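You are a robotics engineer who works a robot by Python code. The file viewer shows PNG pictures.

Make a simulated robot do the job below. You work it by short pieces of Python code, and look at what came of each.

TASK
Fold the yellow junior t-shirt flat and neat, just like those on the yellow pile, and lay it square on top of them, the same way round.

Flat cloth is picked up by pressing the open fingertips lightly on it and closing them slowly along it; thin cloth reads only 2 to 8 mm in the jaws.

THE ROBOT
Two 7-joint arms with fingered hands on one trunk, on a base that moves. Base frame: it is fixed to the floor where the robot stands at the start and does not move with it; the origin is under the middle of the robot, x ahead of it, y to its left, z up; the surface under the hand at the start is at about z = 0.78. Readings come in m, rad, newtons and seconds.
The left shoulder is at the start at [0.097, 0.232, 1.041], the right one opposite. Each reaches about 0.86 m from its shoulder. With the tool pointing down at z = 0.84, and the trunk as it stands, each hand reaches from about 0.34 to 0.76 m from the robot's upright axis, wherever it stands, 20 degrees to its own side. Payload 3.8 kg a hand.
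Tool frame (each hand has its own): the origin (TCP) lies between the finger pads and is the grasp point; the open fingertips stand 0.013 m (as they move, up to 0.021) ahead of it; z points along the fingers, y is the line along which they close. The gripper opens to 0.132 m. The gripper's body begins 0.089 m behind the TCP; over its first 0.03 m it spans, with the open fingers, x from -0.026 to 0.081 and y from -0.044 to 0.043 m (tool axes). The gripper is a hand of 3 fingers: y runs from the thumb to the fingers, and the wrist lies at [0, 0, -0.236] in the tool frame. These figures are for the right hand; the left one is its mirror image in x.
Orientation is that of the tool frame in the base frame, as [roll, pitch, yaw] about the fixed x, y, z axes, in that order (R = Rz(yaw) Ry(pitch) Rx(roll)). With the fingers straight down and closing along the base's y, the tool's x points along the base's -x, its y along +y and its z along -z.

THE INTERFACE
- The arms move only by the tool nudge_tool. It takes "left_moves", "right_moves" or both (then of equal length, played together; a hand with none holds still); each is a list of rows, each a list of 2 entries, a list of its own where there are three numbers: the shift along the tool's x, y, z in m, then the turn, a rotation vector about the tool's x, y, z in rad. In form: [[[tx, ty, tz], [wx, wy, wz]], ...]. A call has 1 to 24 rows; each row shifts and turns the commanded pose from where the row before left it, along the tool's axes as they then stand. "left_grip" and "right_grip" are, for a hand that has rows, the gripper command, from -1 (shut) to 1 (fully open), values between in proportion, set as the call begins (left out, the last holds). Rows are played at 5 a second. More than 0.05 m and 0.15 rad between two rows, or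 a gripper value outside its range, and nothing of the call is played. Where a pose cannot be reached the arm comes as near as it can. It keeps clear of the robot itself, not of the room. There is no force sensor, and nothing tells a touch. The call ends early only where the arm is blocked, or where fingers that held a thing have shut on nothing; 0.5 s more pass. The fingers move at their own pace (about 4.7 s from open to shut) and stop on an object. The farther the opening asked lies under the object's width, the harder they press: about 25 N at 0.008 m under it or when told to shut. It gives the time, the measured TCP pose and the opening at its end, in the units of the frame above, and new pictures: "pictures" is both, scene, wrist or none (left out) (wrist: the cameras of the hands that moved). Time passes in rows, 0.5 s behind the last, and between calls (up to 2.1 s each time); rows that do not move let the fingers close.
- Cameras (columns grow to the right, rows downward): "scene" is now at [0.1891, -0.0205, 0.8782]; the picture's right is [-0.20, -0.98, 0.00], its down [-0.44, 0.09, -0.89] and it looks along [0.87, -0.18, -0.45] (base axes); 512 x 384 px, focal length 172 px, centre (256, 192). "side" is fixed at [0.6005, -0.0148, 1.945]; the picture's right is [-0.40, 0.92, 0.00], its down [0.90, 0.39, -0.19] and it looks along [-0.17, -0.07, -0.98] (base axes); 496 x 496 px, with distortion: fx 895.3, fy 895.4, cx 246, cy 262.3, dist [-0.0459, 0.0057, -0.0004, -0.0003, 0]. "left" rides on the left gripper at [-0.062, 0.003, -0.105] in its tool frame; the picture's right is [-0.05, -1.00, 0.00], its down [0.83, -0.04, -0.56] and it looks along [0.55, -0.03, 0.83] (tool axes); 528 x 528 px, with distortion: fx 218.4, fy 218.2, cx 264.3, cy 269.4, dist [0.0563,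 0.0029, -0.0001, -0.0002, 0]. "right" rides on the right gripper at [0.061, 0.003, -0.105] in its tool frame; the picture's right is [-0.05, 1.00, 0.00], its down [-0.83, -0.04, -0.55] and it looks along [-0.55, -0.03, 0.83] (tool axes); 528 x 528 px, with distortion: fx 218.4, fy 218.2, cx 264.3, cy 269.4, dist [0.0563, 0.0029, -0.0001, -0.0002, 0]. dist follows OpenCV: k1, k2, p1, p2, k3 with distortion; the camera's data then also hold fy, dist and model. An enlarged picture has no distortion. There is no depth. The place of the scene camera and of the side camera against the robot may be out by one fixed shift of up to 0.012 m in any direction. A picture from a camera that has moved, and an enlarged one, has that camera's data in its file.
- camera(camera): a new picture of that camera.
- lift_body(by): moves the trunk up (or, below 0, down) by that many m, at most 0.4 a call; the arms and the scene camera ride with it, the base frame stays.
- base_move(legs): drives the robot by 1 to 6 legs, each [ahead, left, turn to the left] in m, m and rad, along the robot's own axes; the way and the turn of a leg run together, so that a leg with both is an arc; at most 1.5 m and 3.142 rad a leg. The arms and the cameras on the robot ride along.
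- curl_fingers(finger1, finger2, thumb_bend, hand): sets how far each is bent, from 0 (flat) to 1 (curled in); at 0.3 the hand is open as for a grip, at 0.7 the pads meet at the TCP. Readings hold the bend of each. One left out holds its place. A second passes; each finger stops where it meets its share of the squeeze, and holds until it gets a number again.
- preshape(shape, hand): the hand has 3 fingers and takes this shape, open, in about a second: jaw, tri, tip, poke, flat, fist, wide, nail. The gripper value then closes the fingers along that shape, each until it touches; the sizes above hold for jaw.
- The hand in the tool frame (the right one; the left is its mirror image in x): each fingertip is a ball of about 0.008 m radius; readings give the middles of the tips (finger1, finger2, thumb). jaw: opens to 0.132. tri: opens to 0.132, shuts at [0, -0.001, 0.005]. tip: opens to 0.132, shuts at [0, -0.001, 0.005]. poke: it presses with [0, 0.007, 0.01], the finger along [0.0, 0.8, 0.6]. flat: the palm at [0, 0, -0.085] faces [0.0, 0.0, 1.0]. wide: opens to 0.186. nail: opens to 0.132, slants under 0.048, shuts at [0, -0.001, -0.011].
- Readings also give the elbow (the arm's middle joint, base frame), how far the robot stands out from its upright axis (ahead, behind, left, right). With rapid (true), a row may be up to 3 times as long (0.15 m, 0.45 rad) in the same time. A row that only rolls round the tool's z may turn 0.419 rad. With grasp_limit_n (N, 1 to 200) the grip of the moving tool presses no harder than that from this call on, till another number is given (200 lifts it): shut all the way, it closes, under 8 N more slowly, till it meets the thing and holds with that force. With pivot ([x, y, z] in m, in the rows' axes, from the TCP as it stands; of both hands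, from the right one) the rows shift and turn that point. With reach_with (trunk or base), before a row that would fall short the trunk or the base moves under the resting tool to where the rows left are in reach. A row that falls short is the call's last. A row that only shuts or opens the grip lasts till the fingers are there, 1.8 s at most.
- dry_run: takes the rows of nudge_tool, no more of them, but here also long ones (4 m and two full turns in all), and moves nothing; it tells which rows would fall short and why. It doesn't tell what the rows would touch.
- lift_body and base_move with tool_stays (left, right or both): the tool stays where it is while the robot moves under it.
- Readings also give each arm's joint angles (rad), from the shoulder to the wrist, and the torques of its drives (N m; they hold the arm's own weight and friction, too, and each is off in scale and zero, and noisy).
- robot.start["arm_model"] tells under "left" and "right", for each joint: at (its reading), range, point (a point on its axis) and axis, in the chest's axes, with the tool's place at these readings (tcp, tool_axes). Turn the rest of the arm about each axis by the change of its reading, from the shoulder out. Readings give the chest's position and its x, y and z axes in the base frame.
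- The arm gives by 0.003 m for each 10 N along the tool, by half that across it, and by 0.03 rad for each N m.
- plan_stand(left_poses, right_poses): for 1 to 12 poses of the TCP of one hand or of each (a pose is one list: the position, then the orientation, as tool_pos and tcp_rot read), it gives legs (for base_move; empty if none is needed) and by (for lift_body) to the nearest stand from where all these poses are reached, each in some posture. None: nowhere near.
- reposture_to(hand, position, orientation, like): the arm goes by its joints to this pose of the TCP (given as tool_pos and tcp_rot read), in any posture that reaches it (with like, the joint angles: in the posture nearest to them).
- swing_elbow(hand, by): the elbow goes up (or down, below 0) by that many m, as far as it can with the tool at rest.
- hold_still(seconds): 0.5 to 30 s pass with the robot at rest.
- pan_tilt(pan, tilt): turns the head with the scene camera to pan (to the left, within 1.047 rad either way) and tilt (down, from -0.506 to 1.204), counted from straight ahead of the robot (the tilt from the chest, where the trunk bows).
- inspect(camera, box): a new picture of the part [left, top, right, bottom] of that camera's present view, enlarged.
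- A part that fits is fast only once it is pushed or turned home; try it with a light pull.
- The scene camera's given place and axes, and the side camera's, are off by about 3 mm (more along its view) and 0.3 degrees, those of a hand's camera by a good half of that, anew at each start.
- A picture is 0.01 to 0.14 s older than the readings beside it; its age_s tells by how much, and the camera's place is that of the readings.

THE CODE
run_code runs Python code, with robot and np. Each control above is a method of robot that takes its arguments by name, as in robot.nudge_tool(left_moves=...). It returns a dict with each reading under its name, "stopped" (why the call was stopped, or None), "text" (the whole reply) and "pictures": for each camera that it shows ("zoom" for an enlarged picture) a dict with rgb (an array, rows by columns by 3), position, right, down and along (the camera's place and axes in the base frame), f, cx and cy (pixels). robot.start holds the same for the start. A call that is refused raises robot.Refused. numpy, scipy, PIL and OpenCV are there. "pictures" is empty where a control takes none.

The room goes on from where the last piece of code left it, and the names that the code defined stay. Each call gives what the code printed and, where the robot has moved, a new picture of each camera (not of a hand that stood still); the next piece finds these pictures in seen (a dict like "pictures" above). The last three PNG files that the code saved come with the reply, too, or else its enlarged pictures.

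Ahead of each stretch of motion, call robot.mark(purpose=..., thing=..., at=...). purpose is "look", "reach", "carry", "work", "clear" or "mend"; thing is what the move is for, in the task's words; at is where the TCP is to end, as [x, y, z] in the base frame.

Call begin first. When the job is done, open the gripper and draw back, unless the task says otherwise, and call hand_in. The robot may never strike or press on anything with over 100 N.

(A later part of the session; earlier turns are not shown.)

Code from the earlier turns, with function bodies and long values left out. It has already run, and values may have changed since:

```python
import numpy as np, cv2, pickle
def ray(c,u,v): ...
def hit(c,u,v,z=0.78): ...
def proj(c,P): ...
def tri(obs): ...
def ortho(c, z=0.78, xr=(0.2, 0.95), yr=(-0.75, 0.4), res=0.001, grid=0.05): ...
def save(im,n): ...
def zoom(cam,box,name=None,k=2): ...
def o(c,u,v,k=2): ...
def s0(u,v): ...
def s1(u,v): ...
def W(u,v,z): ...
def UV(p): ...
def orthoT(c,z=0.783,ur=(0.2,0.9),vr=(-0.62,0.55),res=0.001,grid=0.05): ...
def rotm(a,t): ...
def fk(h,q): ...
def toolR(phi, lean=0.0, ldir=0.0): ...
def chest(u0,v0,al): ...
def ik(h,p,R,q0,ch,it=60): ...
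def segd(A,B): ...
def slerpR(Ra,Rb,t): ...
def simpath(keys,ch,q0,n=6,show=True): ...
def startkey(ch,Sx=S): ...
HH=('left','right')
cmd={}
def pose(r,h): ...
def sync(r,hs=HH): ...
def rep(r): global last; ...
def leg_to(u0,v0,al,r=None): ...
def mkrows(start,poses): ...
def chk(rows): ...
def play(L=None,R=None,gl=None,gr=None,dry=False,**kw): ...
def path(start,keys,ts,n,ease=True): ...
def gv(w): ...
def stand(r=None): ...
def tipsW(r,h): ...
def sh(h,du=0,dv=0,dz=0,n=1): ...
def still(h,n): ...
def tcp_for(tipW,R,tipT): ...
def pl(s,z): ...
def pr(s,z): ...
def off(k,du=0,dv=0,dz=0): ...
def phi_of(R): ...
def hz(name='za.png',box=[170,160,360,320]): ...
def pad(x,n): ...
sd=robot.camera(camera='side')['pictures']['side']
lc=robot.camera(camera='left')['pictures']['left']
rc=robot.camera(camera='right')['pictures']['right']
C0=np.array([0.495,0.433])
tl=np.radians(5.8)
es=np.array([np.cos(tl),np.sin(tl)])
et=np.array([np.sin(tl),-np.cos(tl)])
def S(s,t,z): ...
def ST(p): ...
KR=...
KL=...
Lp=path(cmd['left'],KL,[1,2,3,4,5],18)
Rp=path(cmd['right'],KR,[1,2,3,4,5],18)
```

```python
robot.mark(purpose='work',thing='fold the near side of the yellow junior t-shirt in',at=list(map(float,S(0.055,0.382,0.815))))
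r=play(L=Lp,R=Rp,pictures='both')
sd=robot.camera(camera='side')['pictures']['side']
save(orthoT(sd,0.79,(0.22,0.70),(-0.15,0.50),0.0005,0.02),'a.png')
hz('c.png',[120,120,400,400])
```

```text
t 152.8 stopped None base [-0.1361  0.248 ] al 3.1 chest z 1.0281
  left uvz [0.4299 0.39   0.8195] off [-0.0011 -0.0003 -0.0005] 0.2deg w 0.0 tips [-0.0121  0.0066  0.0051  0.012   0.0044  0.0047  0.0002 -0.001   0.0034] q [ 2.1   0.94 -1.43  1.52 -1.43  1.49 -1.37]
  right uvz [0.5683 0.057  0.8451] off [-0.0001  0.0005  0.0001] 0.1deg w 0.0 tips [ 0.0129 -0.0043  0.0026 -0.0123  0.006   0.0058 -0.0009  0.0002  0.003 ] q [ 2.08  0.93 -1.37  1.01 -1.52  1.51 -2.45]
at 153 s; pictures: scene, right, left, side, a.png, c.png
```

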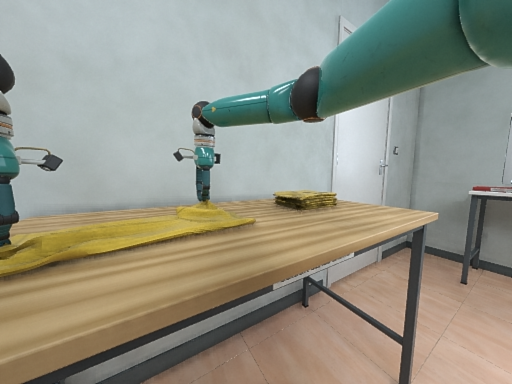

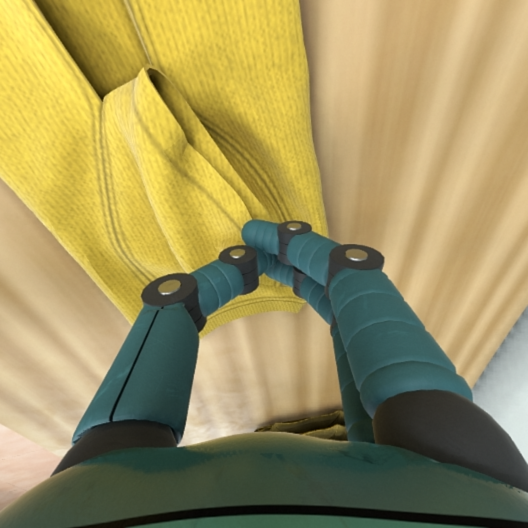

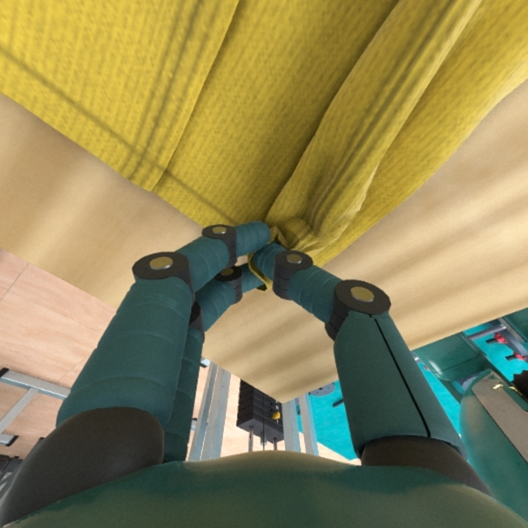

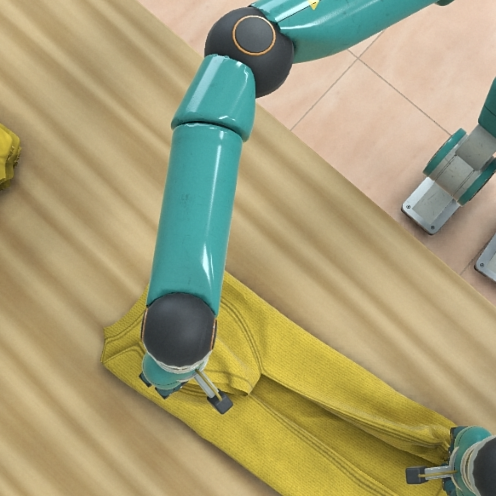

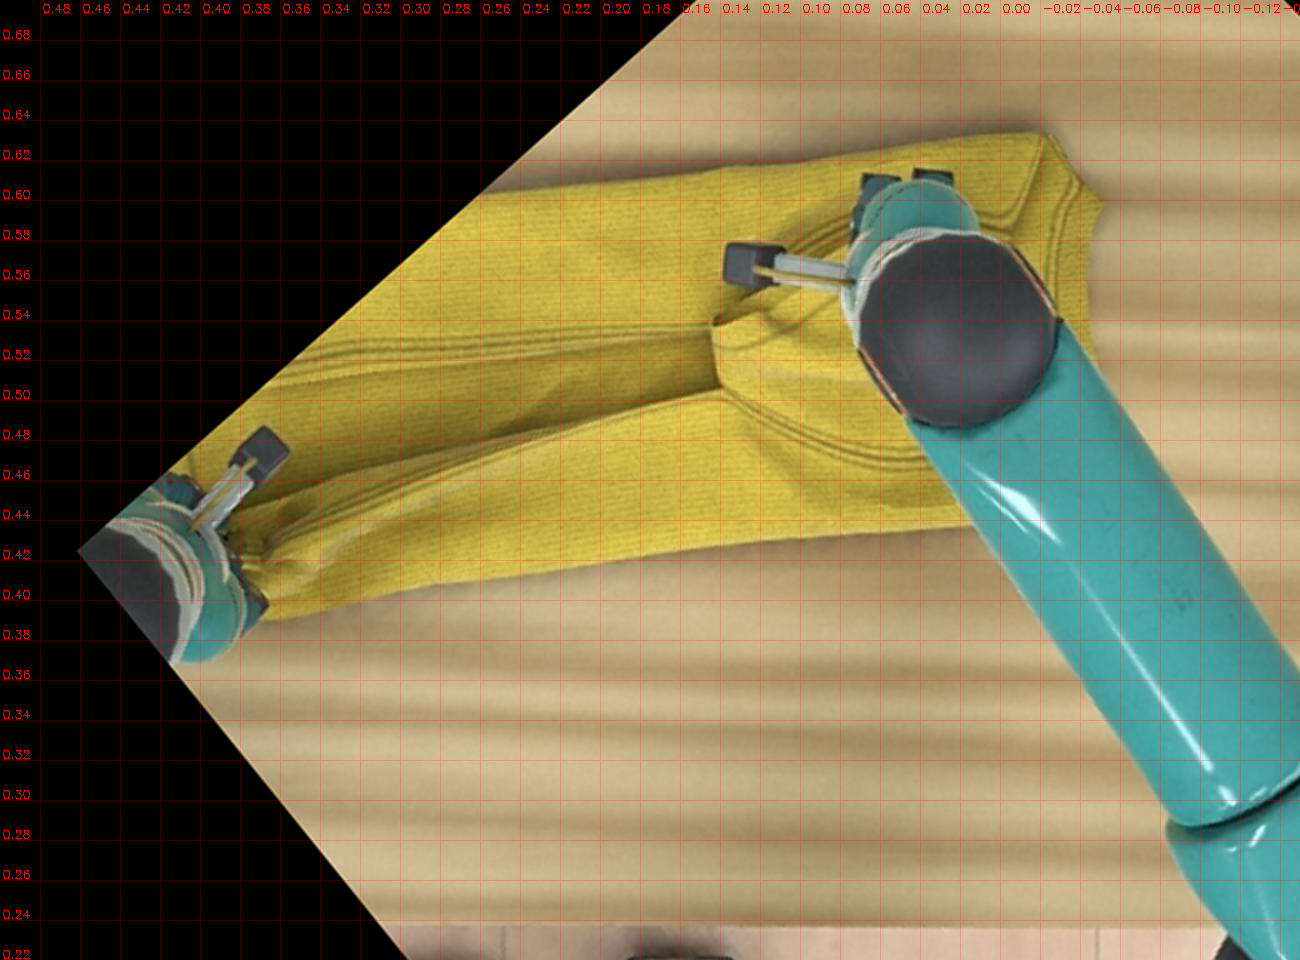

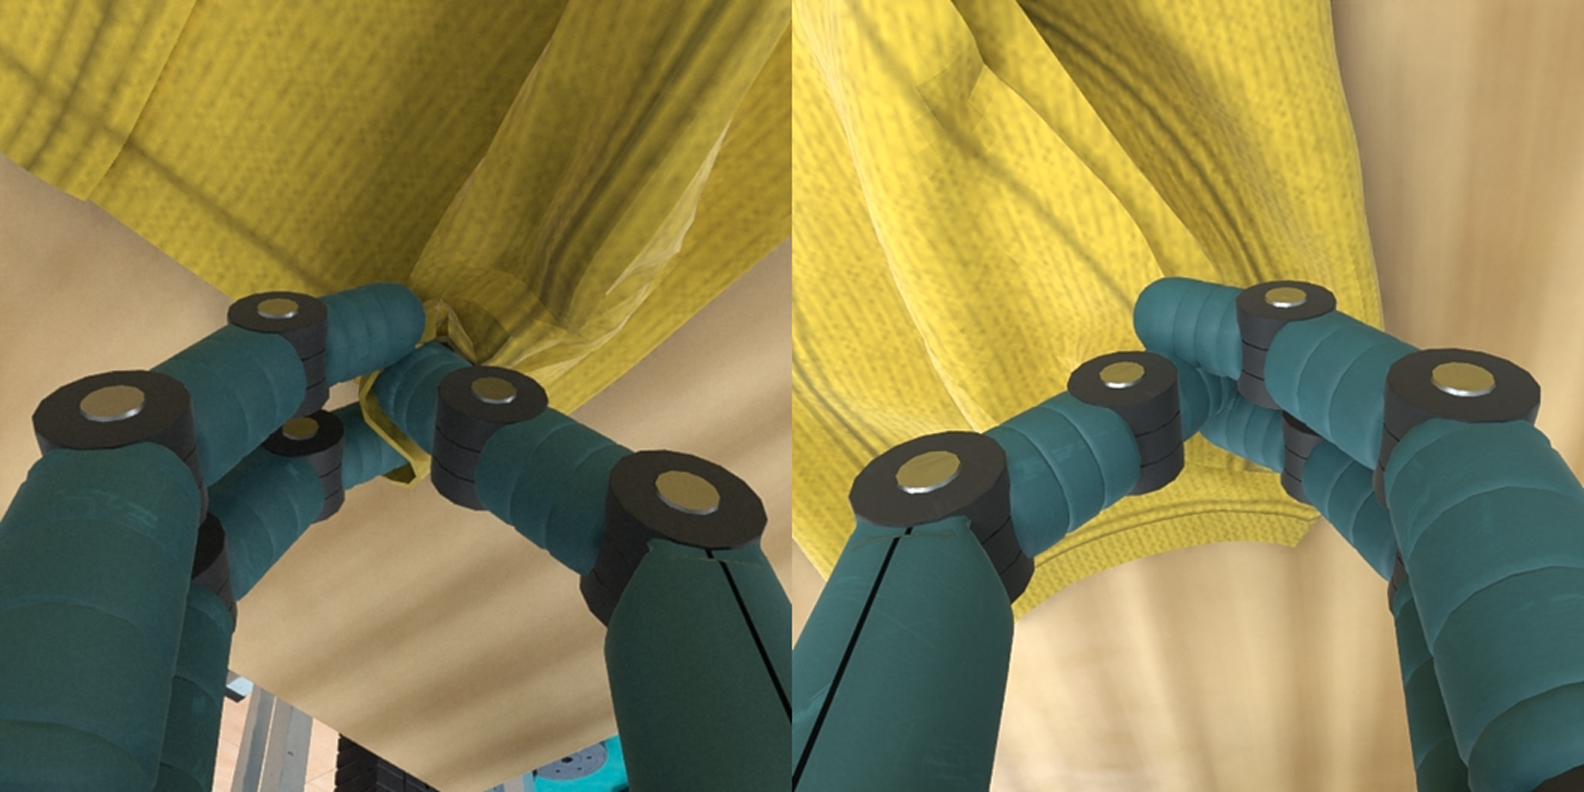

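```python
Lp=path(cmd['left'],[(W(0.450,0.403,0.817),toolR(48)),(W(0.462,0.412,0.810),toolR(50))],[1,2],6)
Rp=path(cmd['right'],[(W(0.580,0.057,0.829),toolR(-7,6.5,0)),(W(0.586,0.057,0.816),toolR(-8,7,0))],[1,2],6)
r=play(L=Lp,R=Rp,pictures='both')
sd=robot.camera(camera='side')['pictures']['side']
save(orthoT(sd,0.79,(0.32,0.70),(-0.15,0.50),0.0005,0.02),'a.png')
hz('c.png',[120,80,400,360])
```

```text
t 154.6 stopped None base [-0.1361  0.248 ] al 3.1 chest z 1.028
  left uvz [0.4609 0.4121 0.8091] off [-0.0011  0.0001 -0.0009] 0.2deg w 0.0 tips [-0.0121  0.0066  0.0051  0.012   0.0044  0.0047  0.0002 -0.001   0.0034] q [ 2.08  0.92 -1.44  1.38 -1.44  1.49 -1.41]
  right uvz [0.5857 0.0575 0.816 ] off [-0.0003  0.0005  0.    ] 0.2deg w 0.0 tips [ 0.0129 -0.0043  0.0026 -0.0123  0.006   0.0058 -0.0009  0.0002  0.003 ] q [ 2.04  0.88 -1.38  0.91 -1.54  1.45 -2.47]
at 155 s; pictures: scene, right, left, side, a.png, c.png
```

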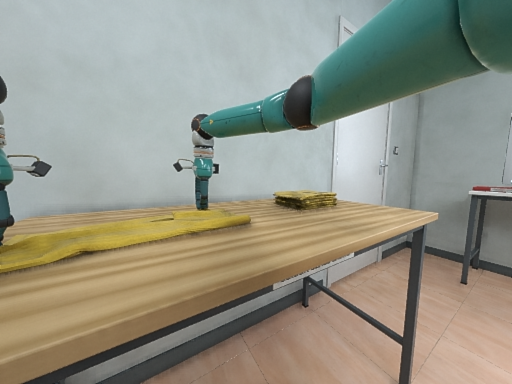

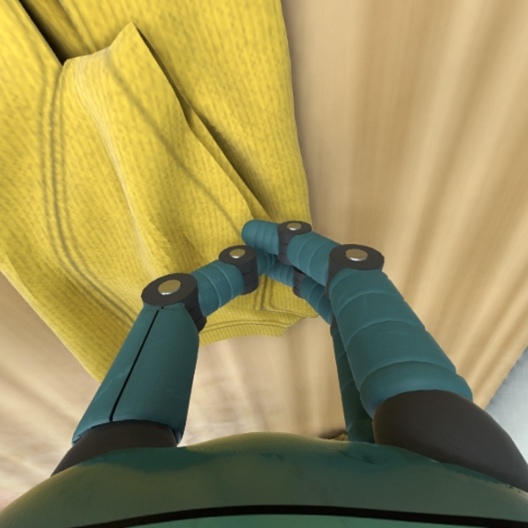

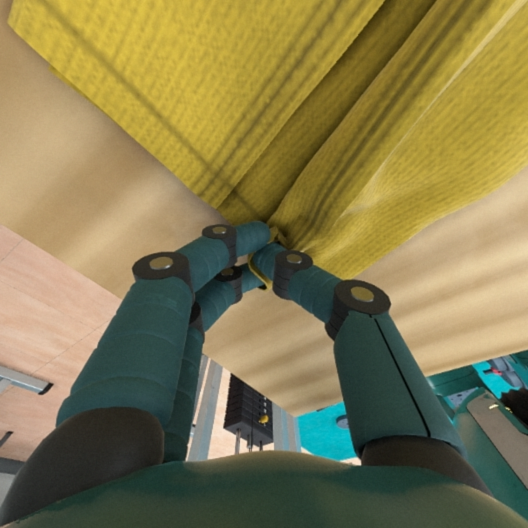

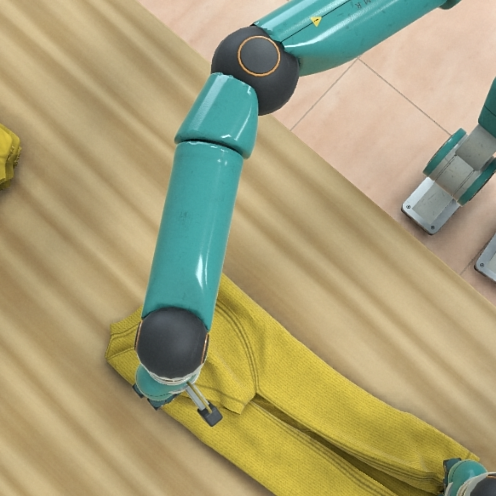

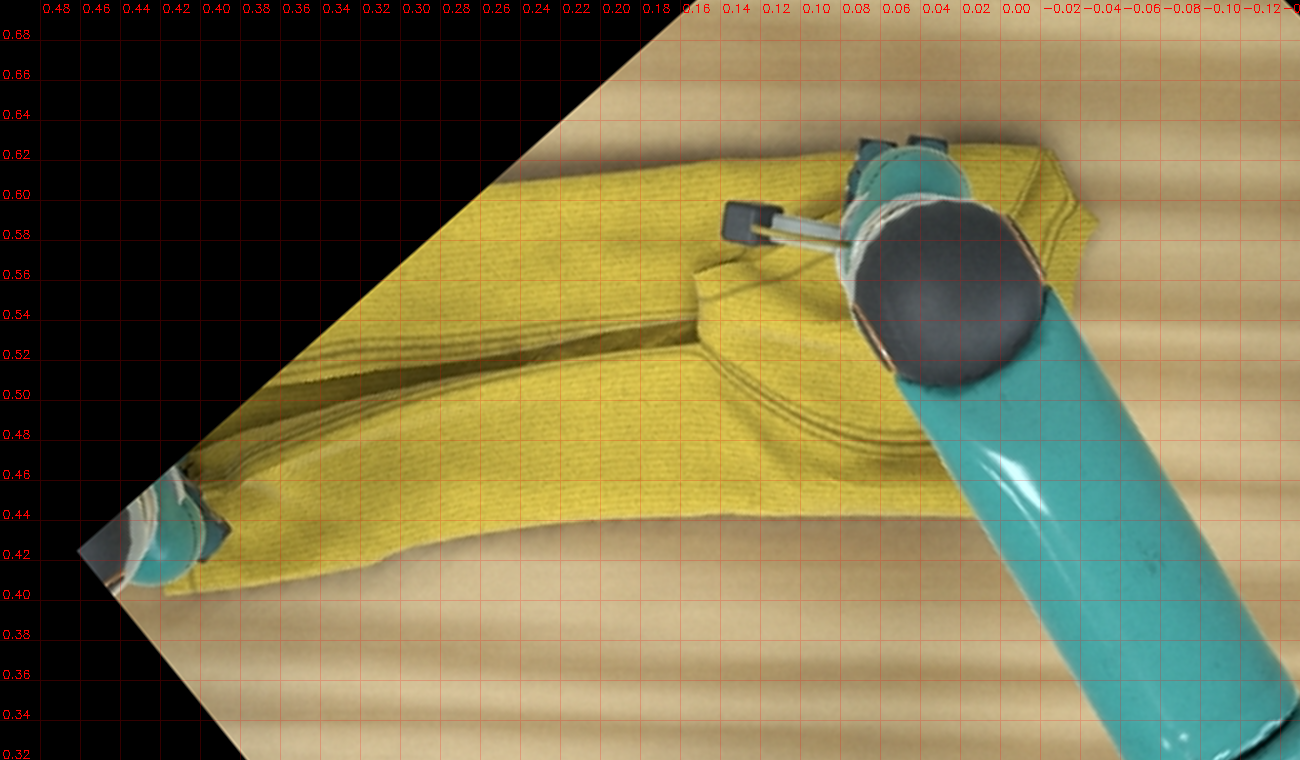

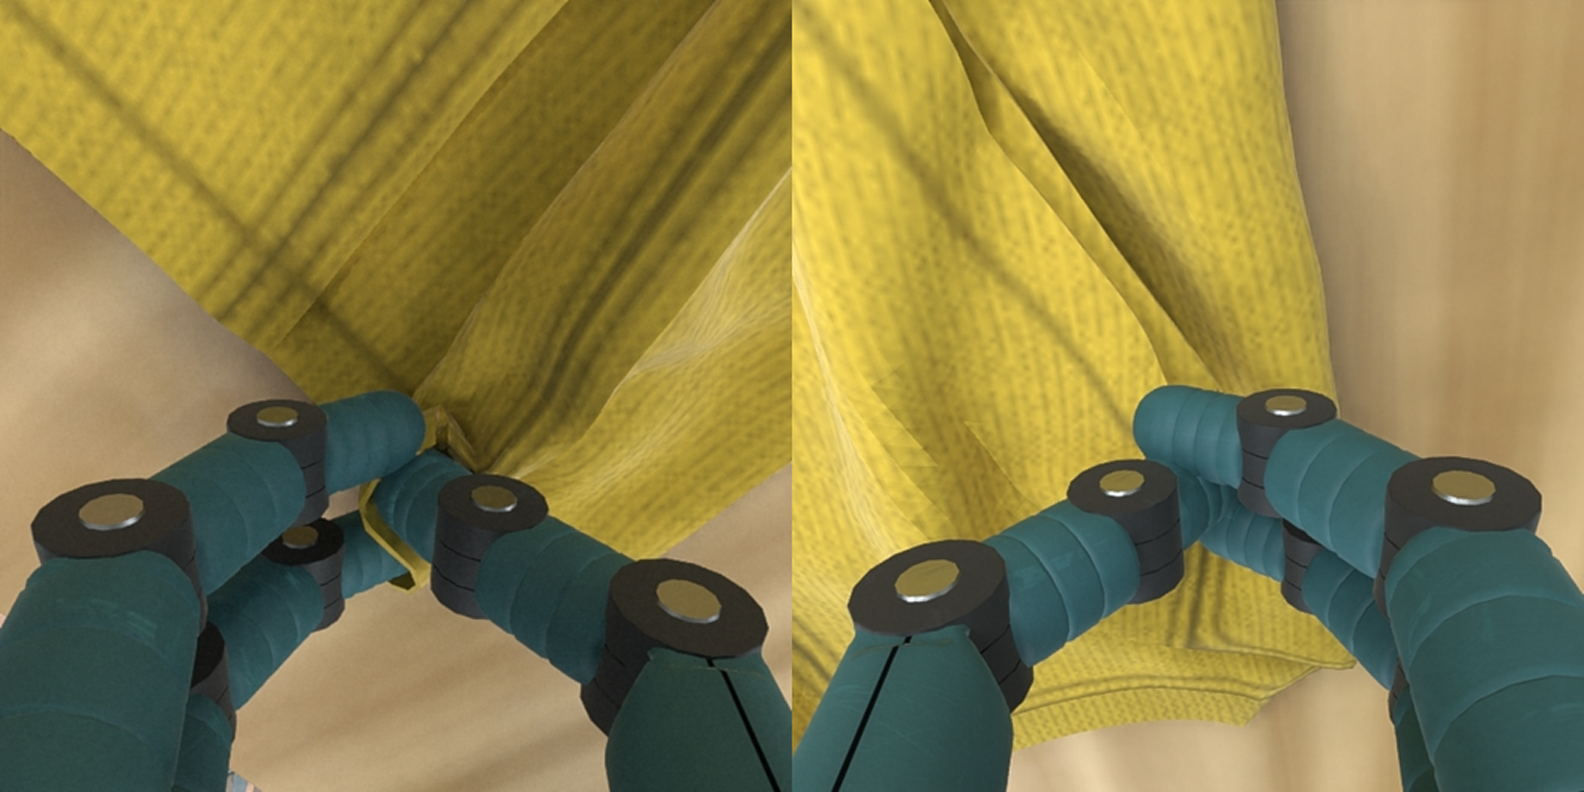

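```python
Lp=path(cmd['left'],[(W(0.452,0.400,0.806),toolR(50))],[1],4)
Rp=path(cmd['right'],[(W(0.575,0.062,0.812),toolR(-8,7,0))],[1],4)
r=play(L=Lp,R=Rp,pictures='both')
sd=robot.camera(camera='side')['pictures']['side']
save(orthoT(sd,0.79,(0.32,0.70),(-0.15,0.50),0.0005,0.02),'a.png')
zoom('scene',[0,160,270,290],'b.png',k=2)
hz('c.png',[120,80,400,360])
```

```text
t 156.4 stopped None base [-0.1361  0.248 ] al 3.1 chest z 1.0281
  left uvz [0.4515 0.4001 0.8058] off [-0.0005  0.0001 -0.0002] 0.1deg w 0.0 tips [-0.0121  0.0066  0.0051  0.012   0.0044  0.0047 -0.0005  0.0005  0.0038] q [ 2.08  0.91 -1.44  1.42 -1.45  1.48 -1.36]
  right uvz [0.5751 0.0623 0.812 ] off [0.0001 0.0003 0.    ] 0.3deg w 0.0 tips [ 0.0129 -0.0043  0.0026 -0.0123  0.006   0.0058 -0.0009  0.0002  0.003 ] q [ 2.03  0.91 -1.38  1.   -1.54  1.44 -2.41]
at 156 s; pictures: scene, right, left, side, a.png, b.png, c.png
```

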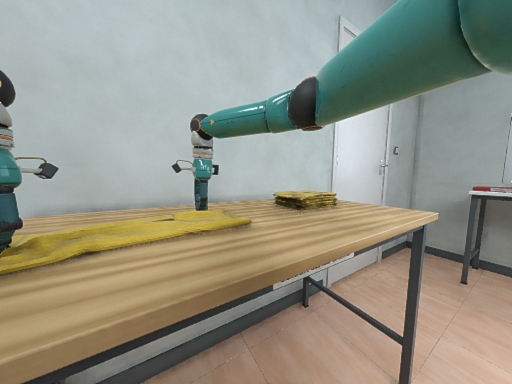

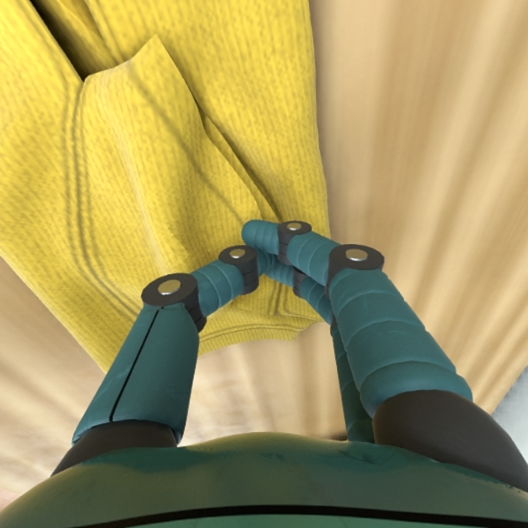

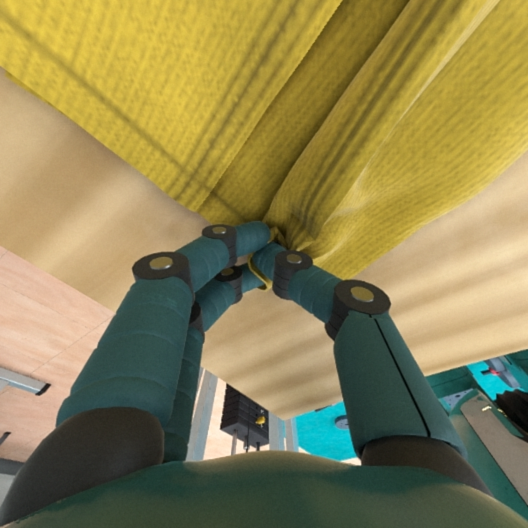

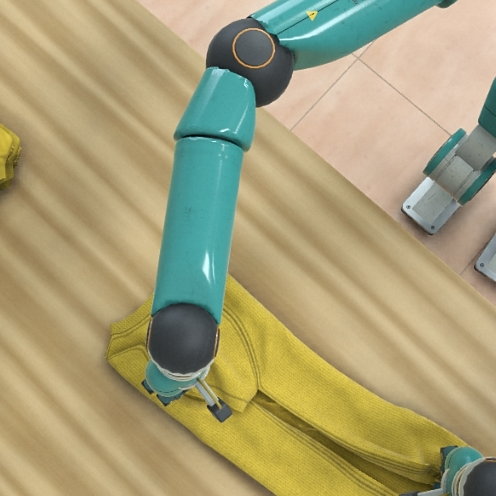

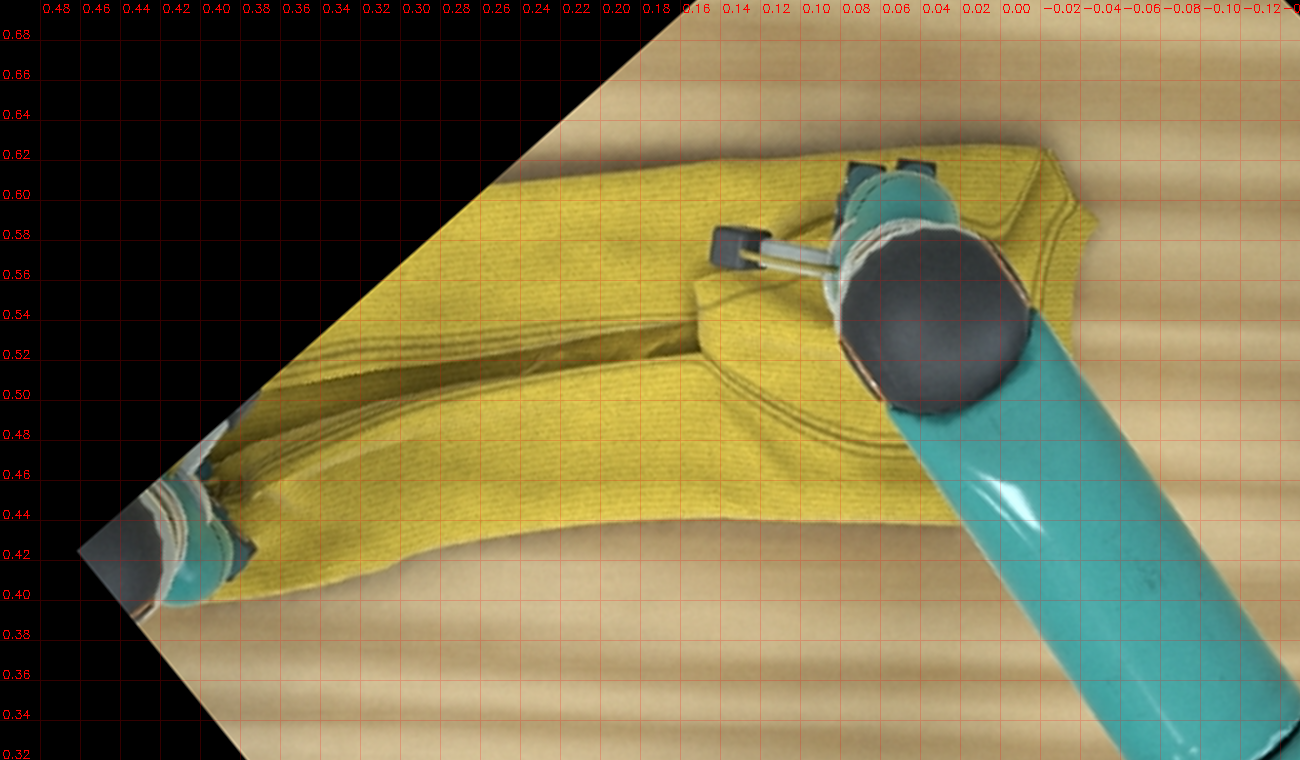

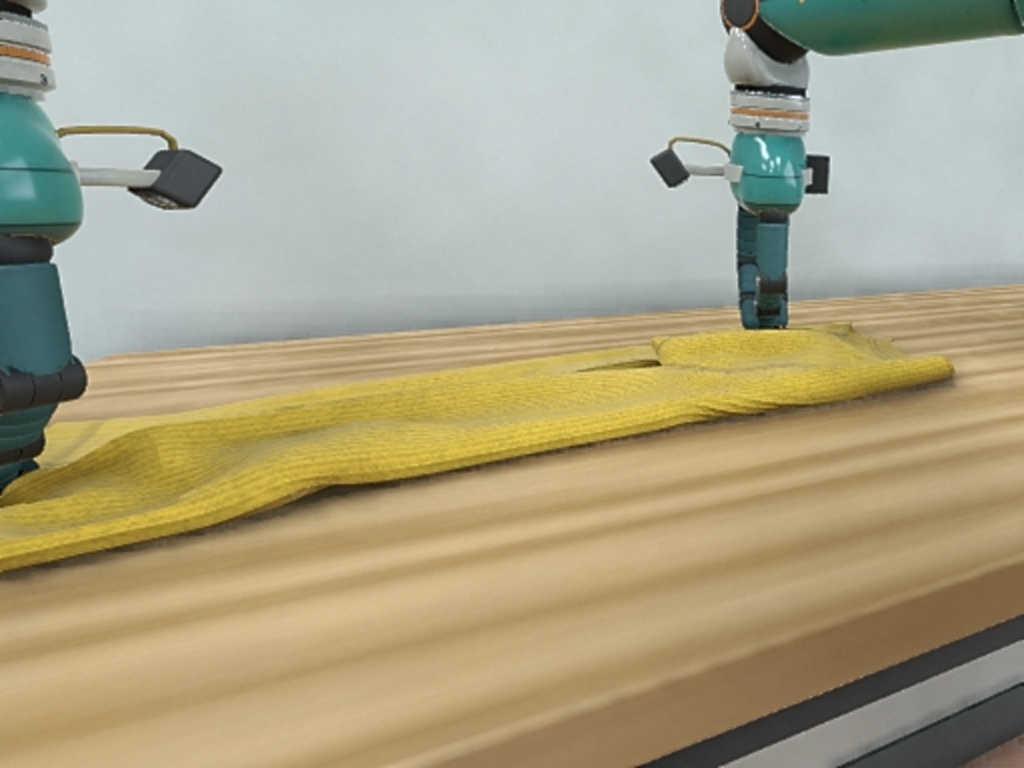

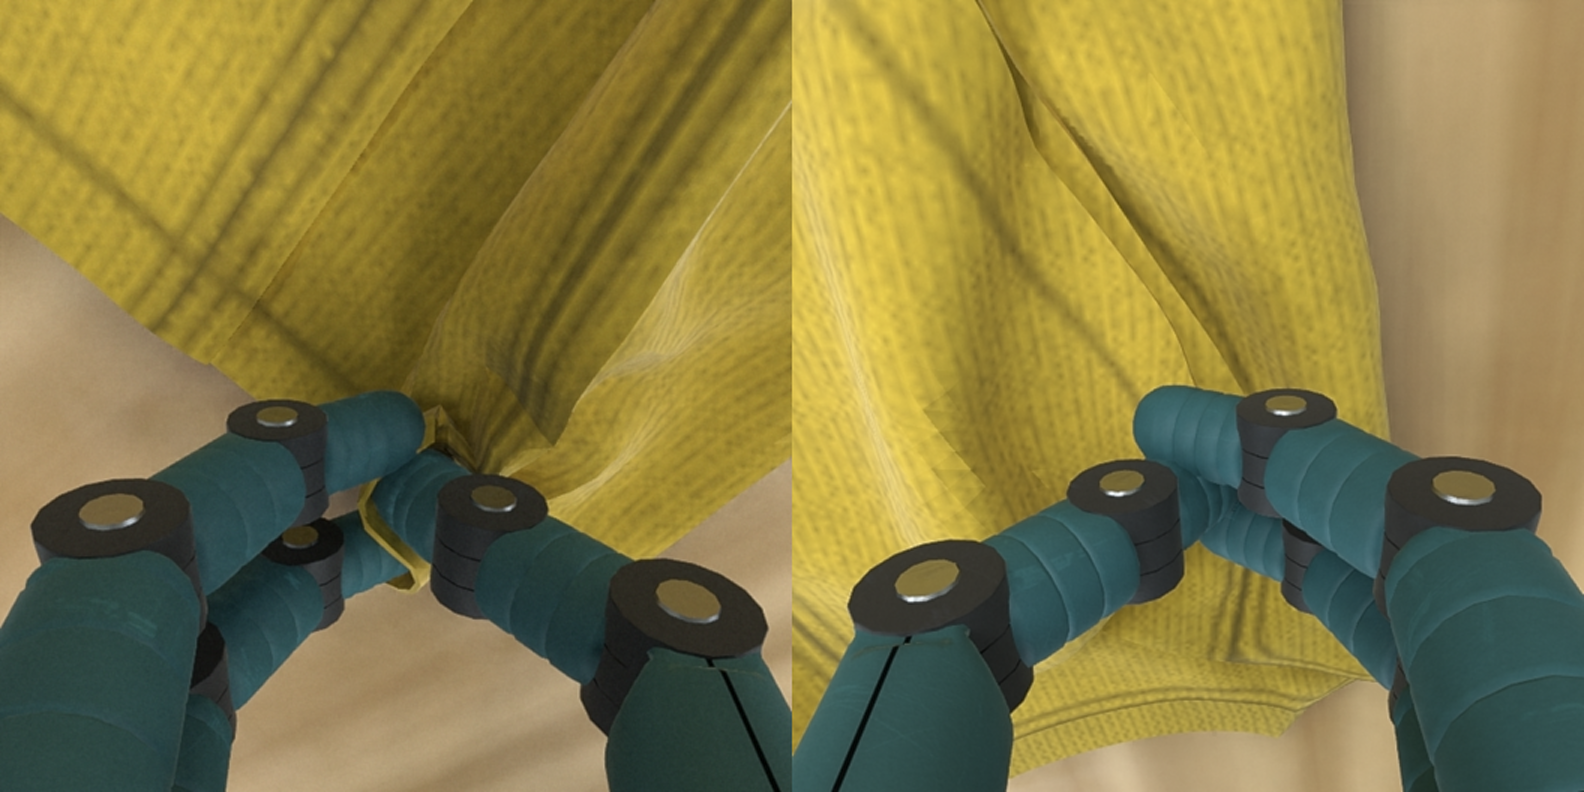

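```python
pl,Rl=cmd['left']; pr,Rr=cmd['right']
eL=pl+Rl[:,1]*0.020+W(0,0.012,0.055); eR=pr+Rr[:,1]*0.018+W(0,-0.02,0.055)
robot.mark(purpose='clear',thing='near flap of the yellow junior t-shirt',at=list(map(float,eR)))
Lp=path(cmd['left'],[(pl+Rl[:,1]*0.013+W(0,0.002,0.001),Rl)],[1],5,ease=False); Lp+=path(Lp[-1],[(pl+Rl[:,1]*0.018+W(0,0.01,0.02),Rl),(eL,Rl)],[1,2],5)
Rp=path(cmd['right'],[(pr+Rr[:,1]*0.012+W(0,0,0.001),Rr)],[1],5,ease=False); Rp+=path(Rp[-1],[(pr+Rr[:,1]*0.016+W(0,-0.003,0.02),Rr),(eR,Rr)],[1,2],5)
r=play(L=Lp,R=Rp,gl=gv(0.026),gr=gv(0.026),pictures='both')
sd=robot.camera(camera='side')['pictures']['side']
save(orthoT(sd,0.79,(0.32,0.70),(-0.15,0.50),0.0005,0.02),'a.png')
zoom('scene',[0,160,270,290],'b.png',k=2)
hz('c.png',[130,130,410,410])
```

```text
t 158.9 stopped None base [-0.1361  0.248 ] al 3.1 chest z 1.0279
  left uvz [0.464  0.4276 0.8605] off [-0.0009  0.0003 -0.0005] 0.1deg w 0.0274 tips [-0.0121  0.0206  0.0055  0.0114  0.0211  0.0049  0.     -0.0218  0.004 ] q [ 2.16  0.96 -1.43  1.35 -1.38  1.57 -1.46]
  right uvz [0.5929 0.0396 0.8692] off [0.0002 0.0001 0.    ] 0.3deg w 0.0263 tips [ 0.0118  0.0214  0.0053 -0.0121  0.0213  0.0055  0.0004 -0.0229  0.0034] q [ 2.12  0.88 -1.36  0.82 -1.52  1.54 -2.55]
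at 159 s; pictures: scene, right, left, side, a.png, b.png, c.png
```

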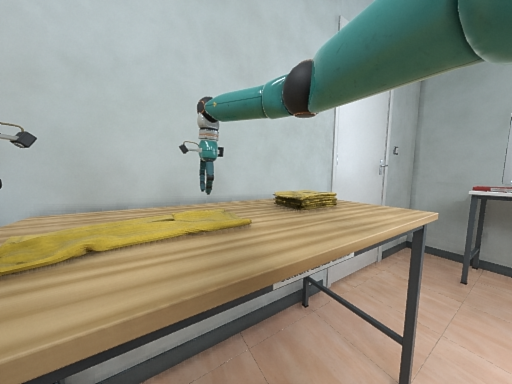

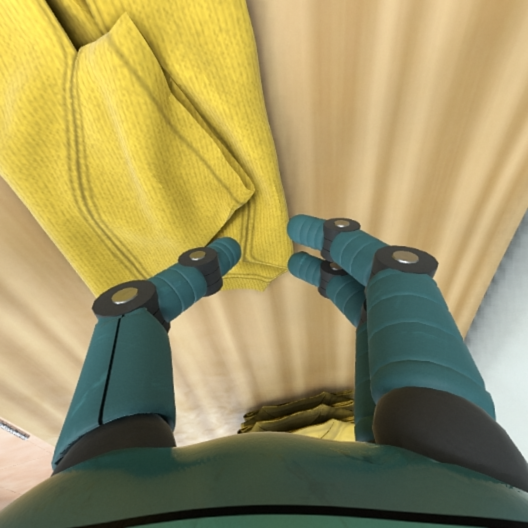

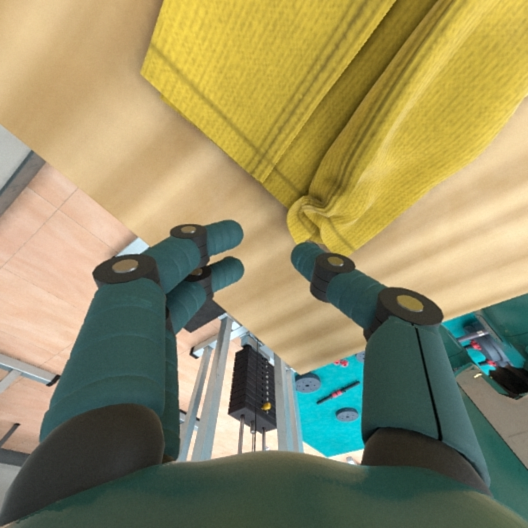

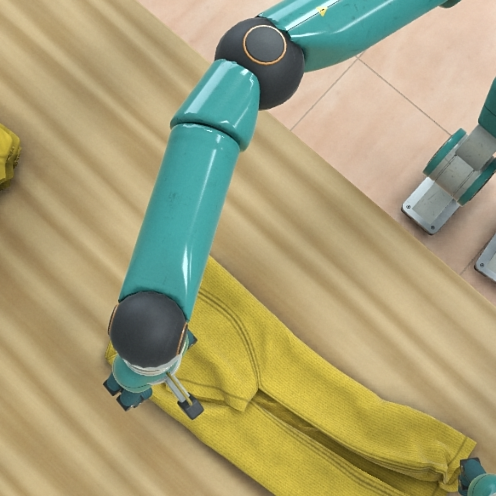

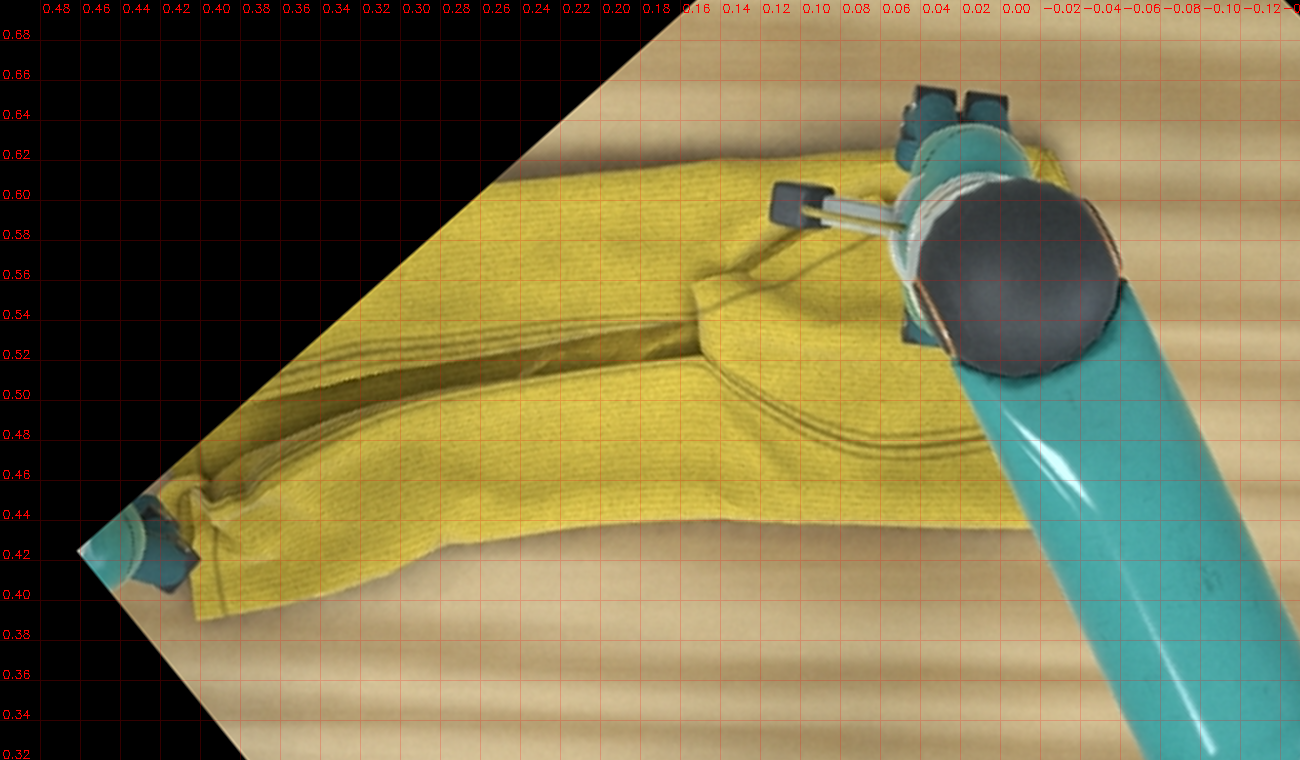

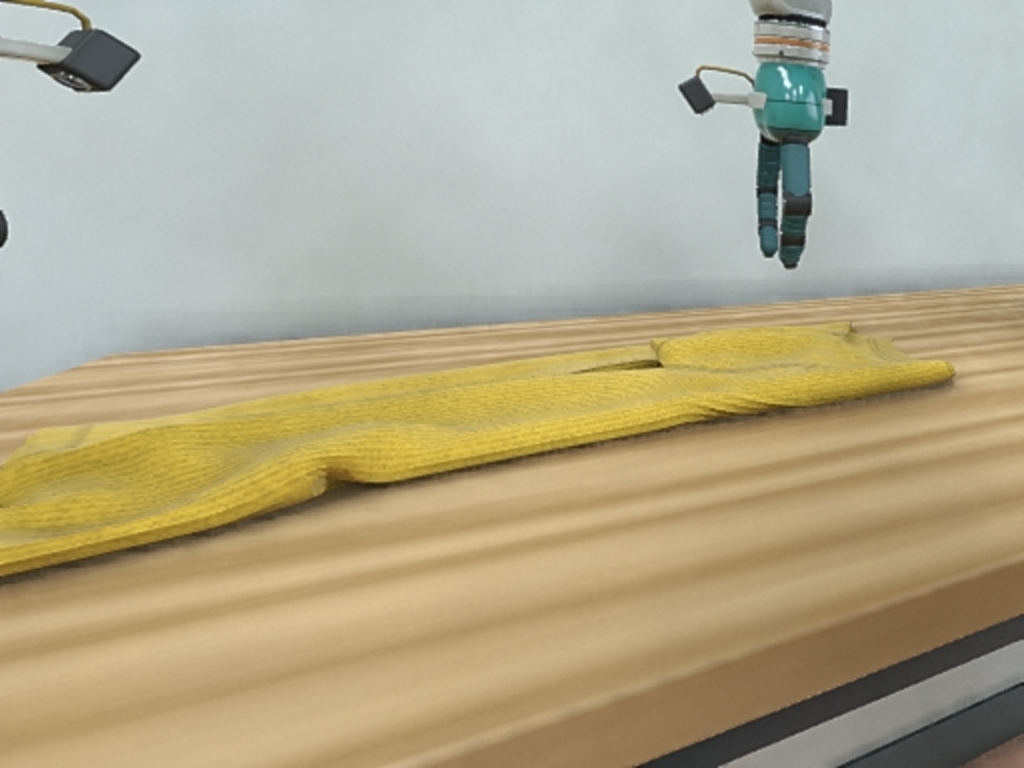

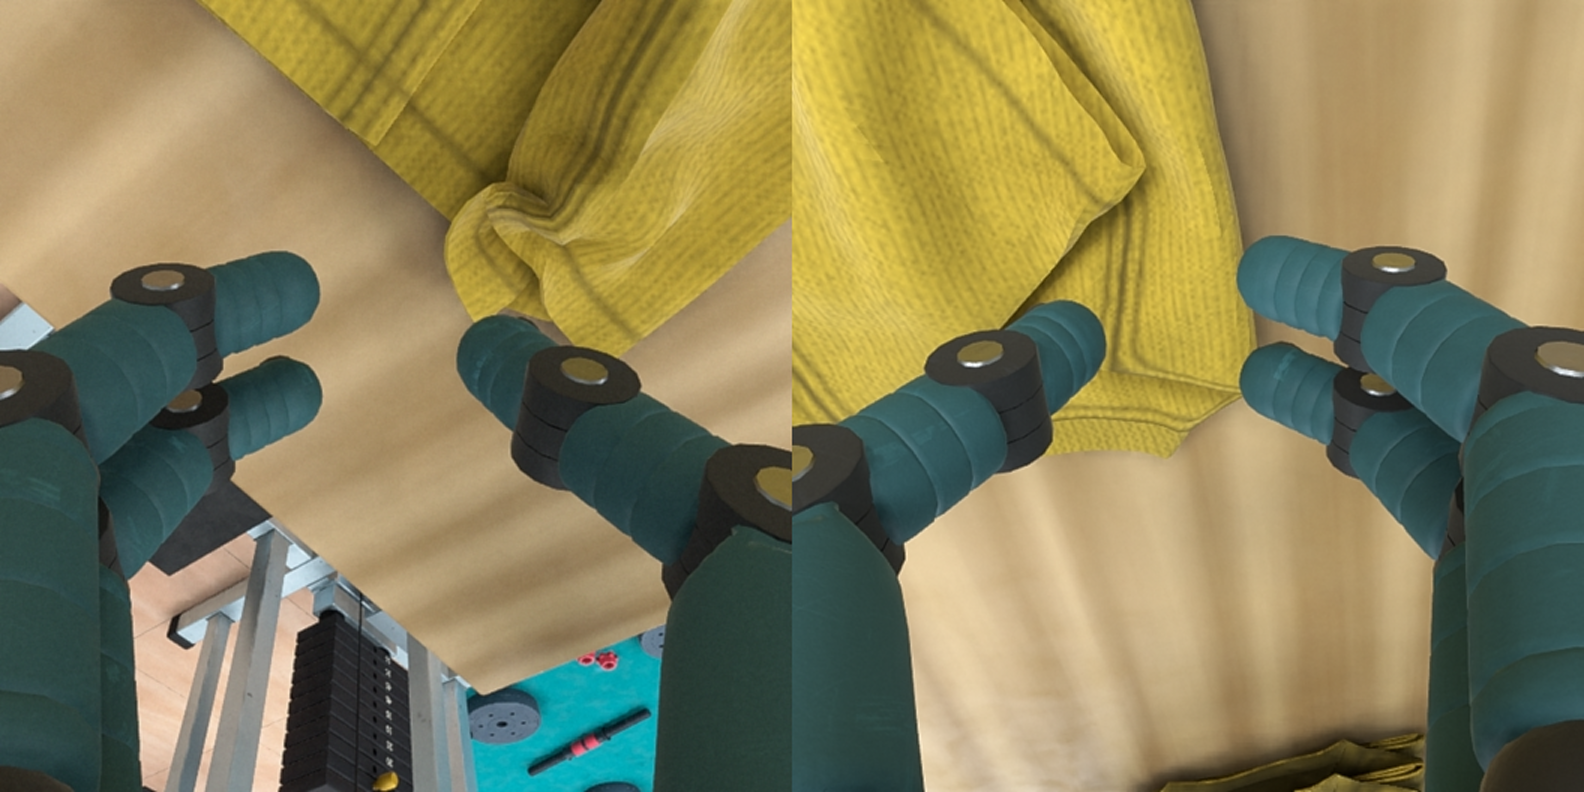

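```python
lc=robot.camera(camera='left')['pictures']['left']
save(orthoT(lc,0.792,(0.34,0.64),(0.25,0.48),0.0003,0.02),'a.png')
z=zoom('side',[330,360,496,496],'b.png',k=2)
z2=zoom('left',[230,60,480,300],'c.png',k=2)
```

```text
at 159 s; pictures: a.png, b.png, c.png
```

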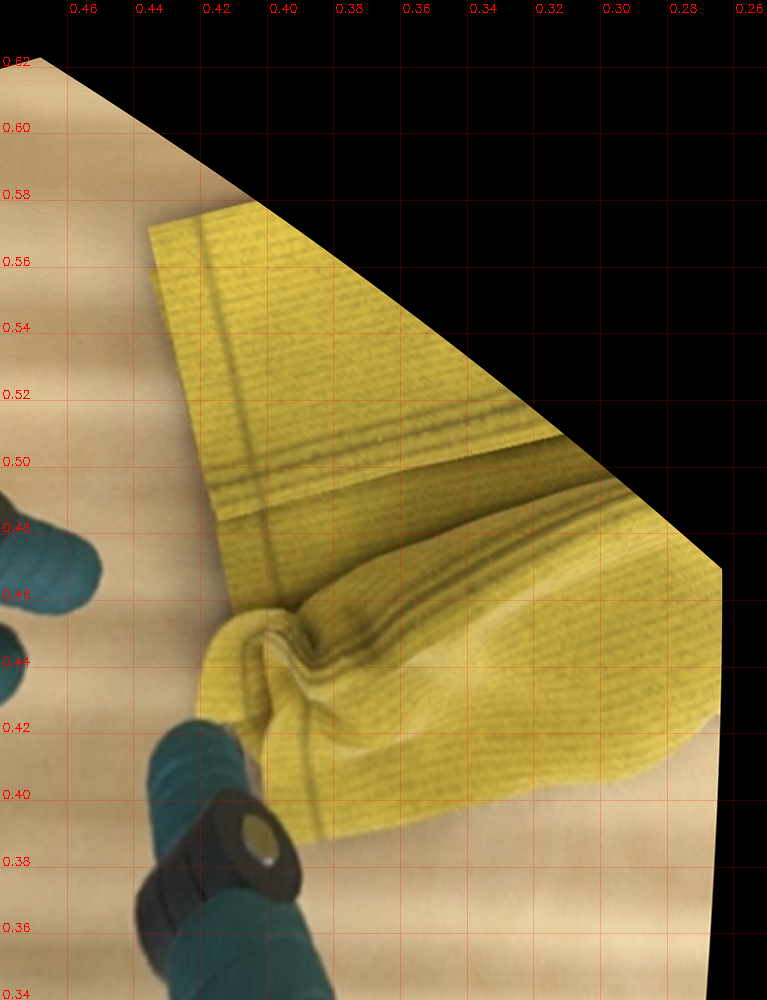

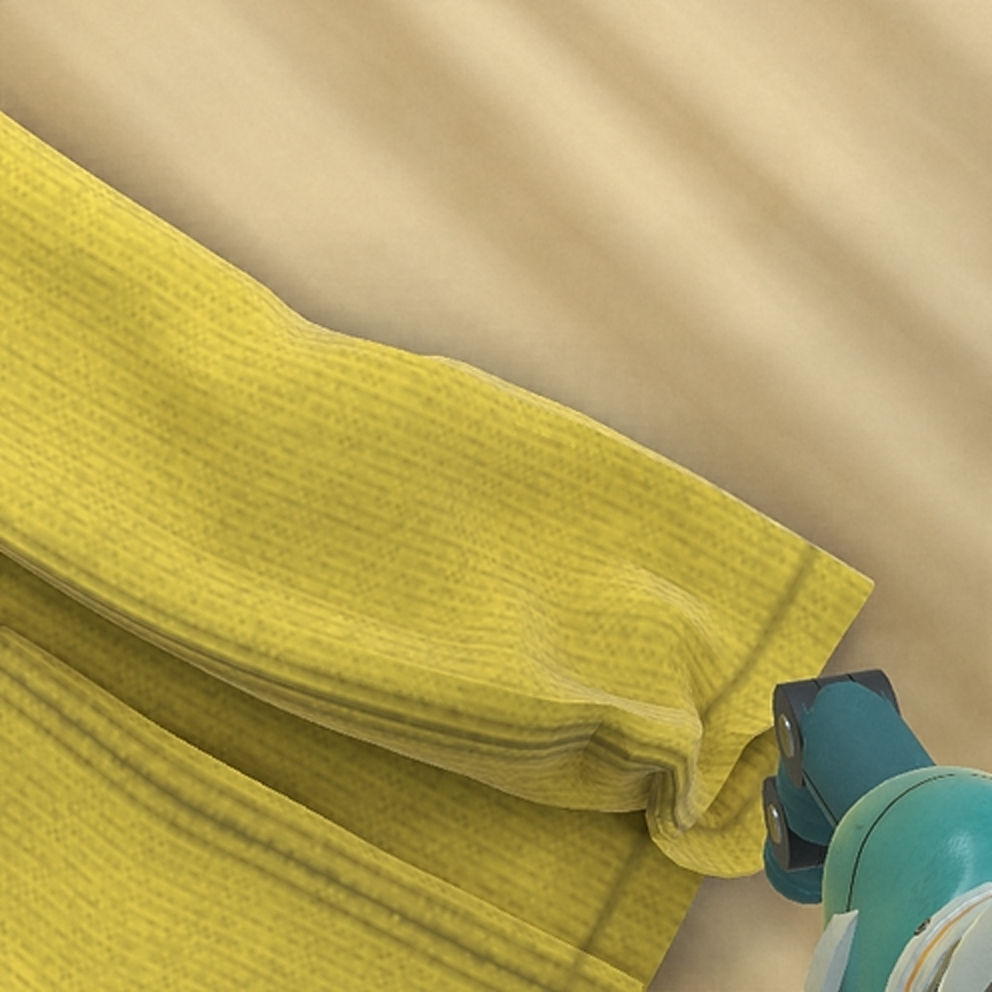

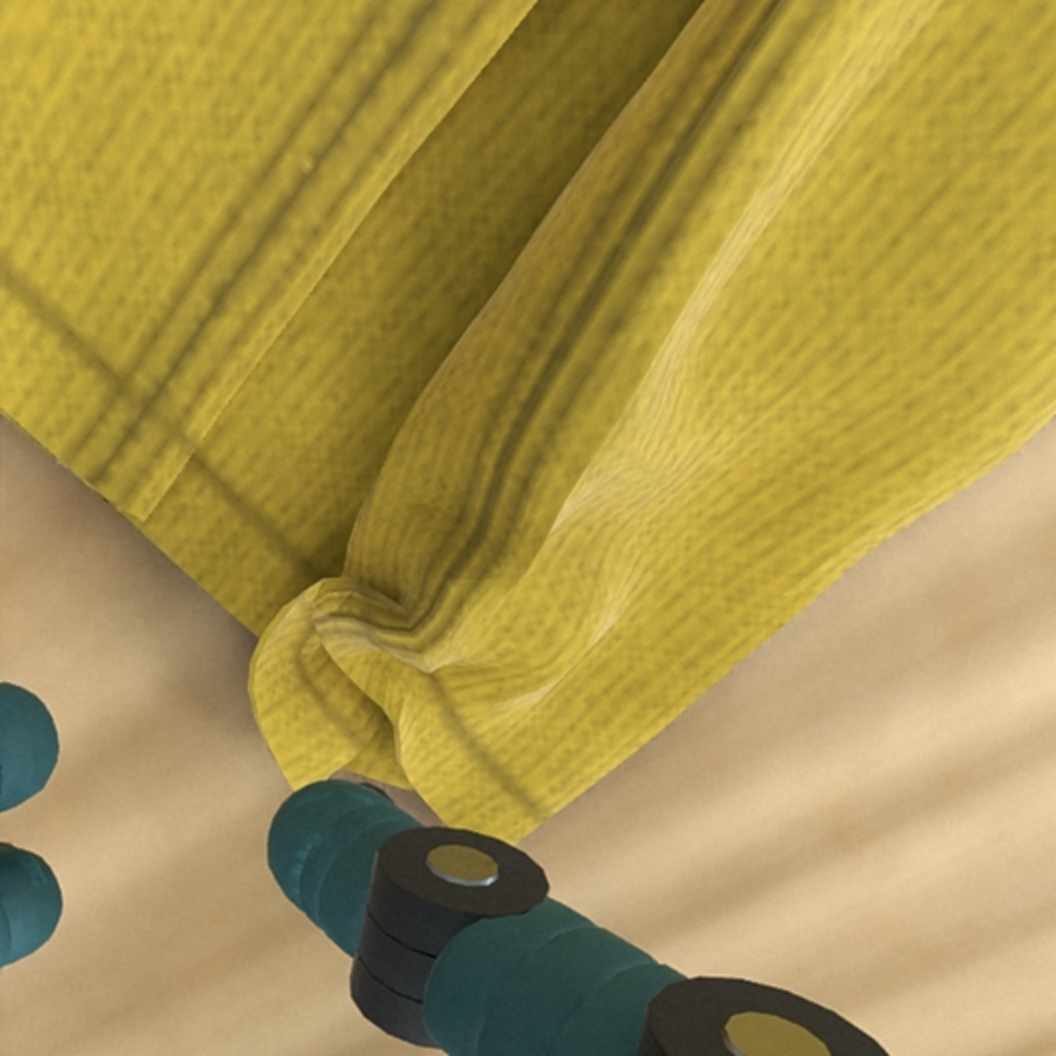

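```python
RH=toolR(270,14,90); RS=toolR(90,14,-90)
hp=W(0.478,0.195,0.790); s0=W(0.458,0.290,0.7975)
robot.mark(purpose='reach',thing='near flap of the yellow junior t-shirt',at=list(map(float,s0)))
Rp=path(cmd['right'],[(W(0.53,0.12,0.862),toolR(-50,8,60)),(hp+W(0,-0.003,0.03),RH),(hp,RH)],[1.2,2.4,3.2],14)
Lp=path(cmd['left'],[(W(0.46,0.35,0.858),toolR(72,8,-90)),(s0+W(0,0.002,0.035),RS),(s0,RS)],[1.2,2.4,3.2],14)
play(L=Lp,R=Rp,dry=True)
r=play(L=Lp,R=Rp,gl=-1,gr=-1,pictures='both')
```

```text
[(np.float64(0.018714177883675763), np.float64(0.09049139842777217)), (np.float64(0.029148262722699082), np.float64(0.17540368624887565))]
every row is in reach
left fingertips at the last pose, as now bent (base frame): [[0.543, 0.146, 0.787], [0.52, 0.154, 0.787], [0.519, 0.111, 0.799]]
right fingertips at the last pose, as now bent (base frame): [[0.52, 0.014, 0.78], [0.497, 0.021, 0.78], [0.521, 0.057, 0.792]]
Traceback (most recent call last):
  File "code80", line 7, in <module>
    r=play(L=Lp,R=Rp,gl=-1,gr=-1,pictures='both')
  File "code10", line 35, in play
    r=robot.nudge_tool(**a,**kw)
Refused: row 5 steps farther than a row can; nothing moved
at 159 s; pictures: scene, side
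```

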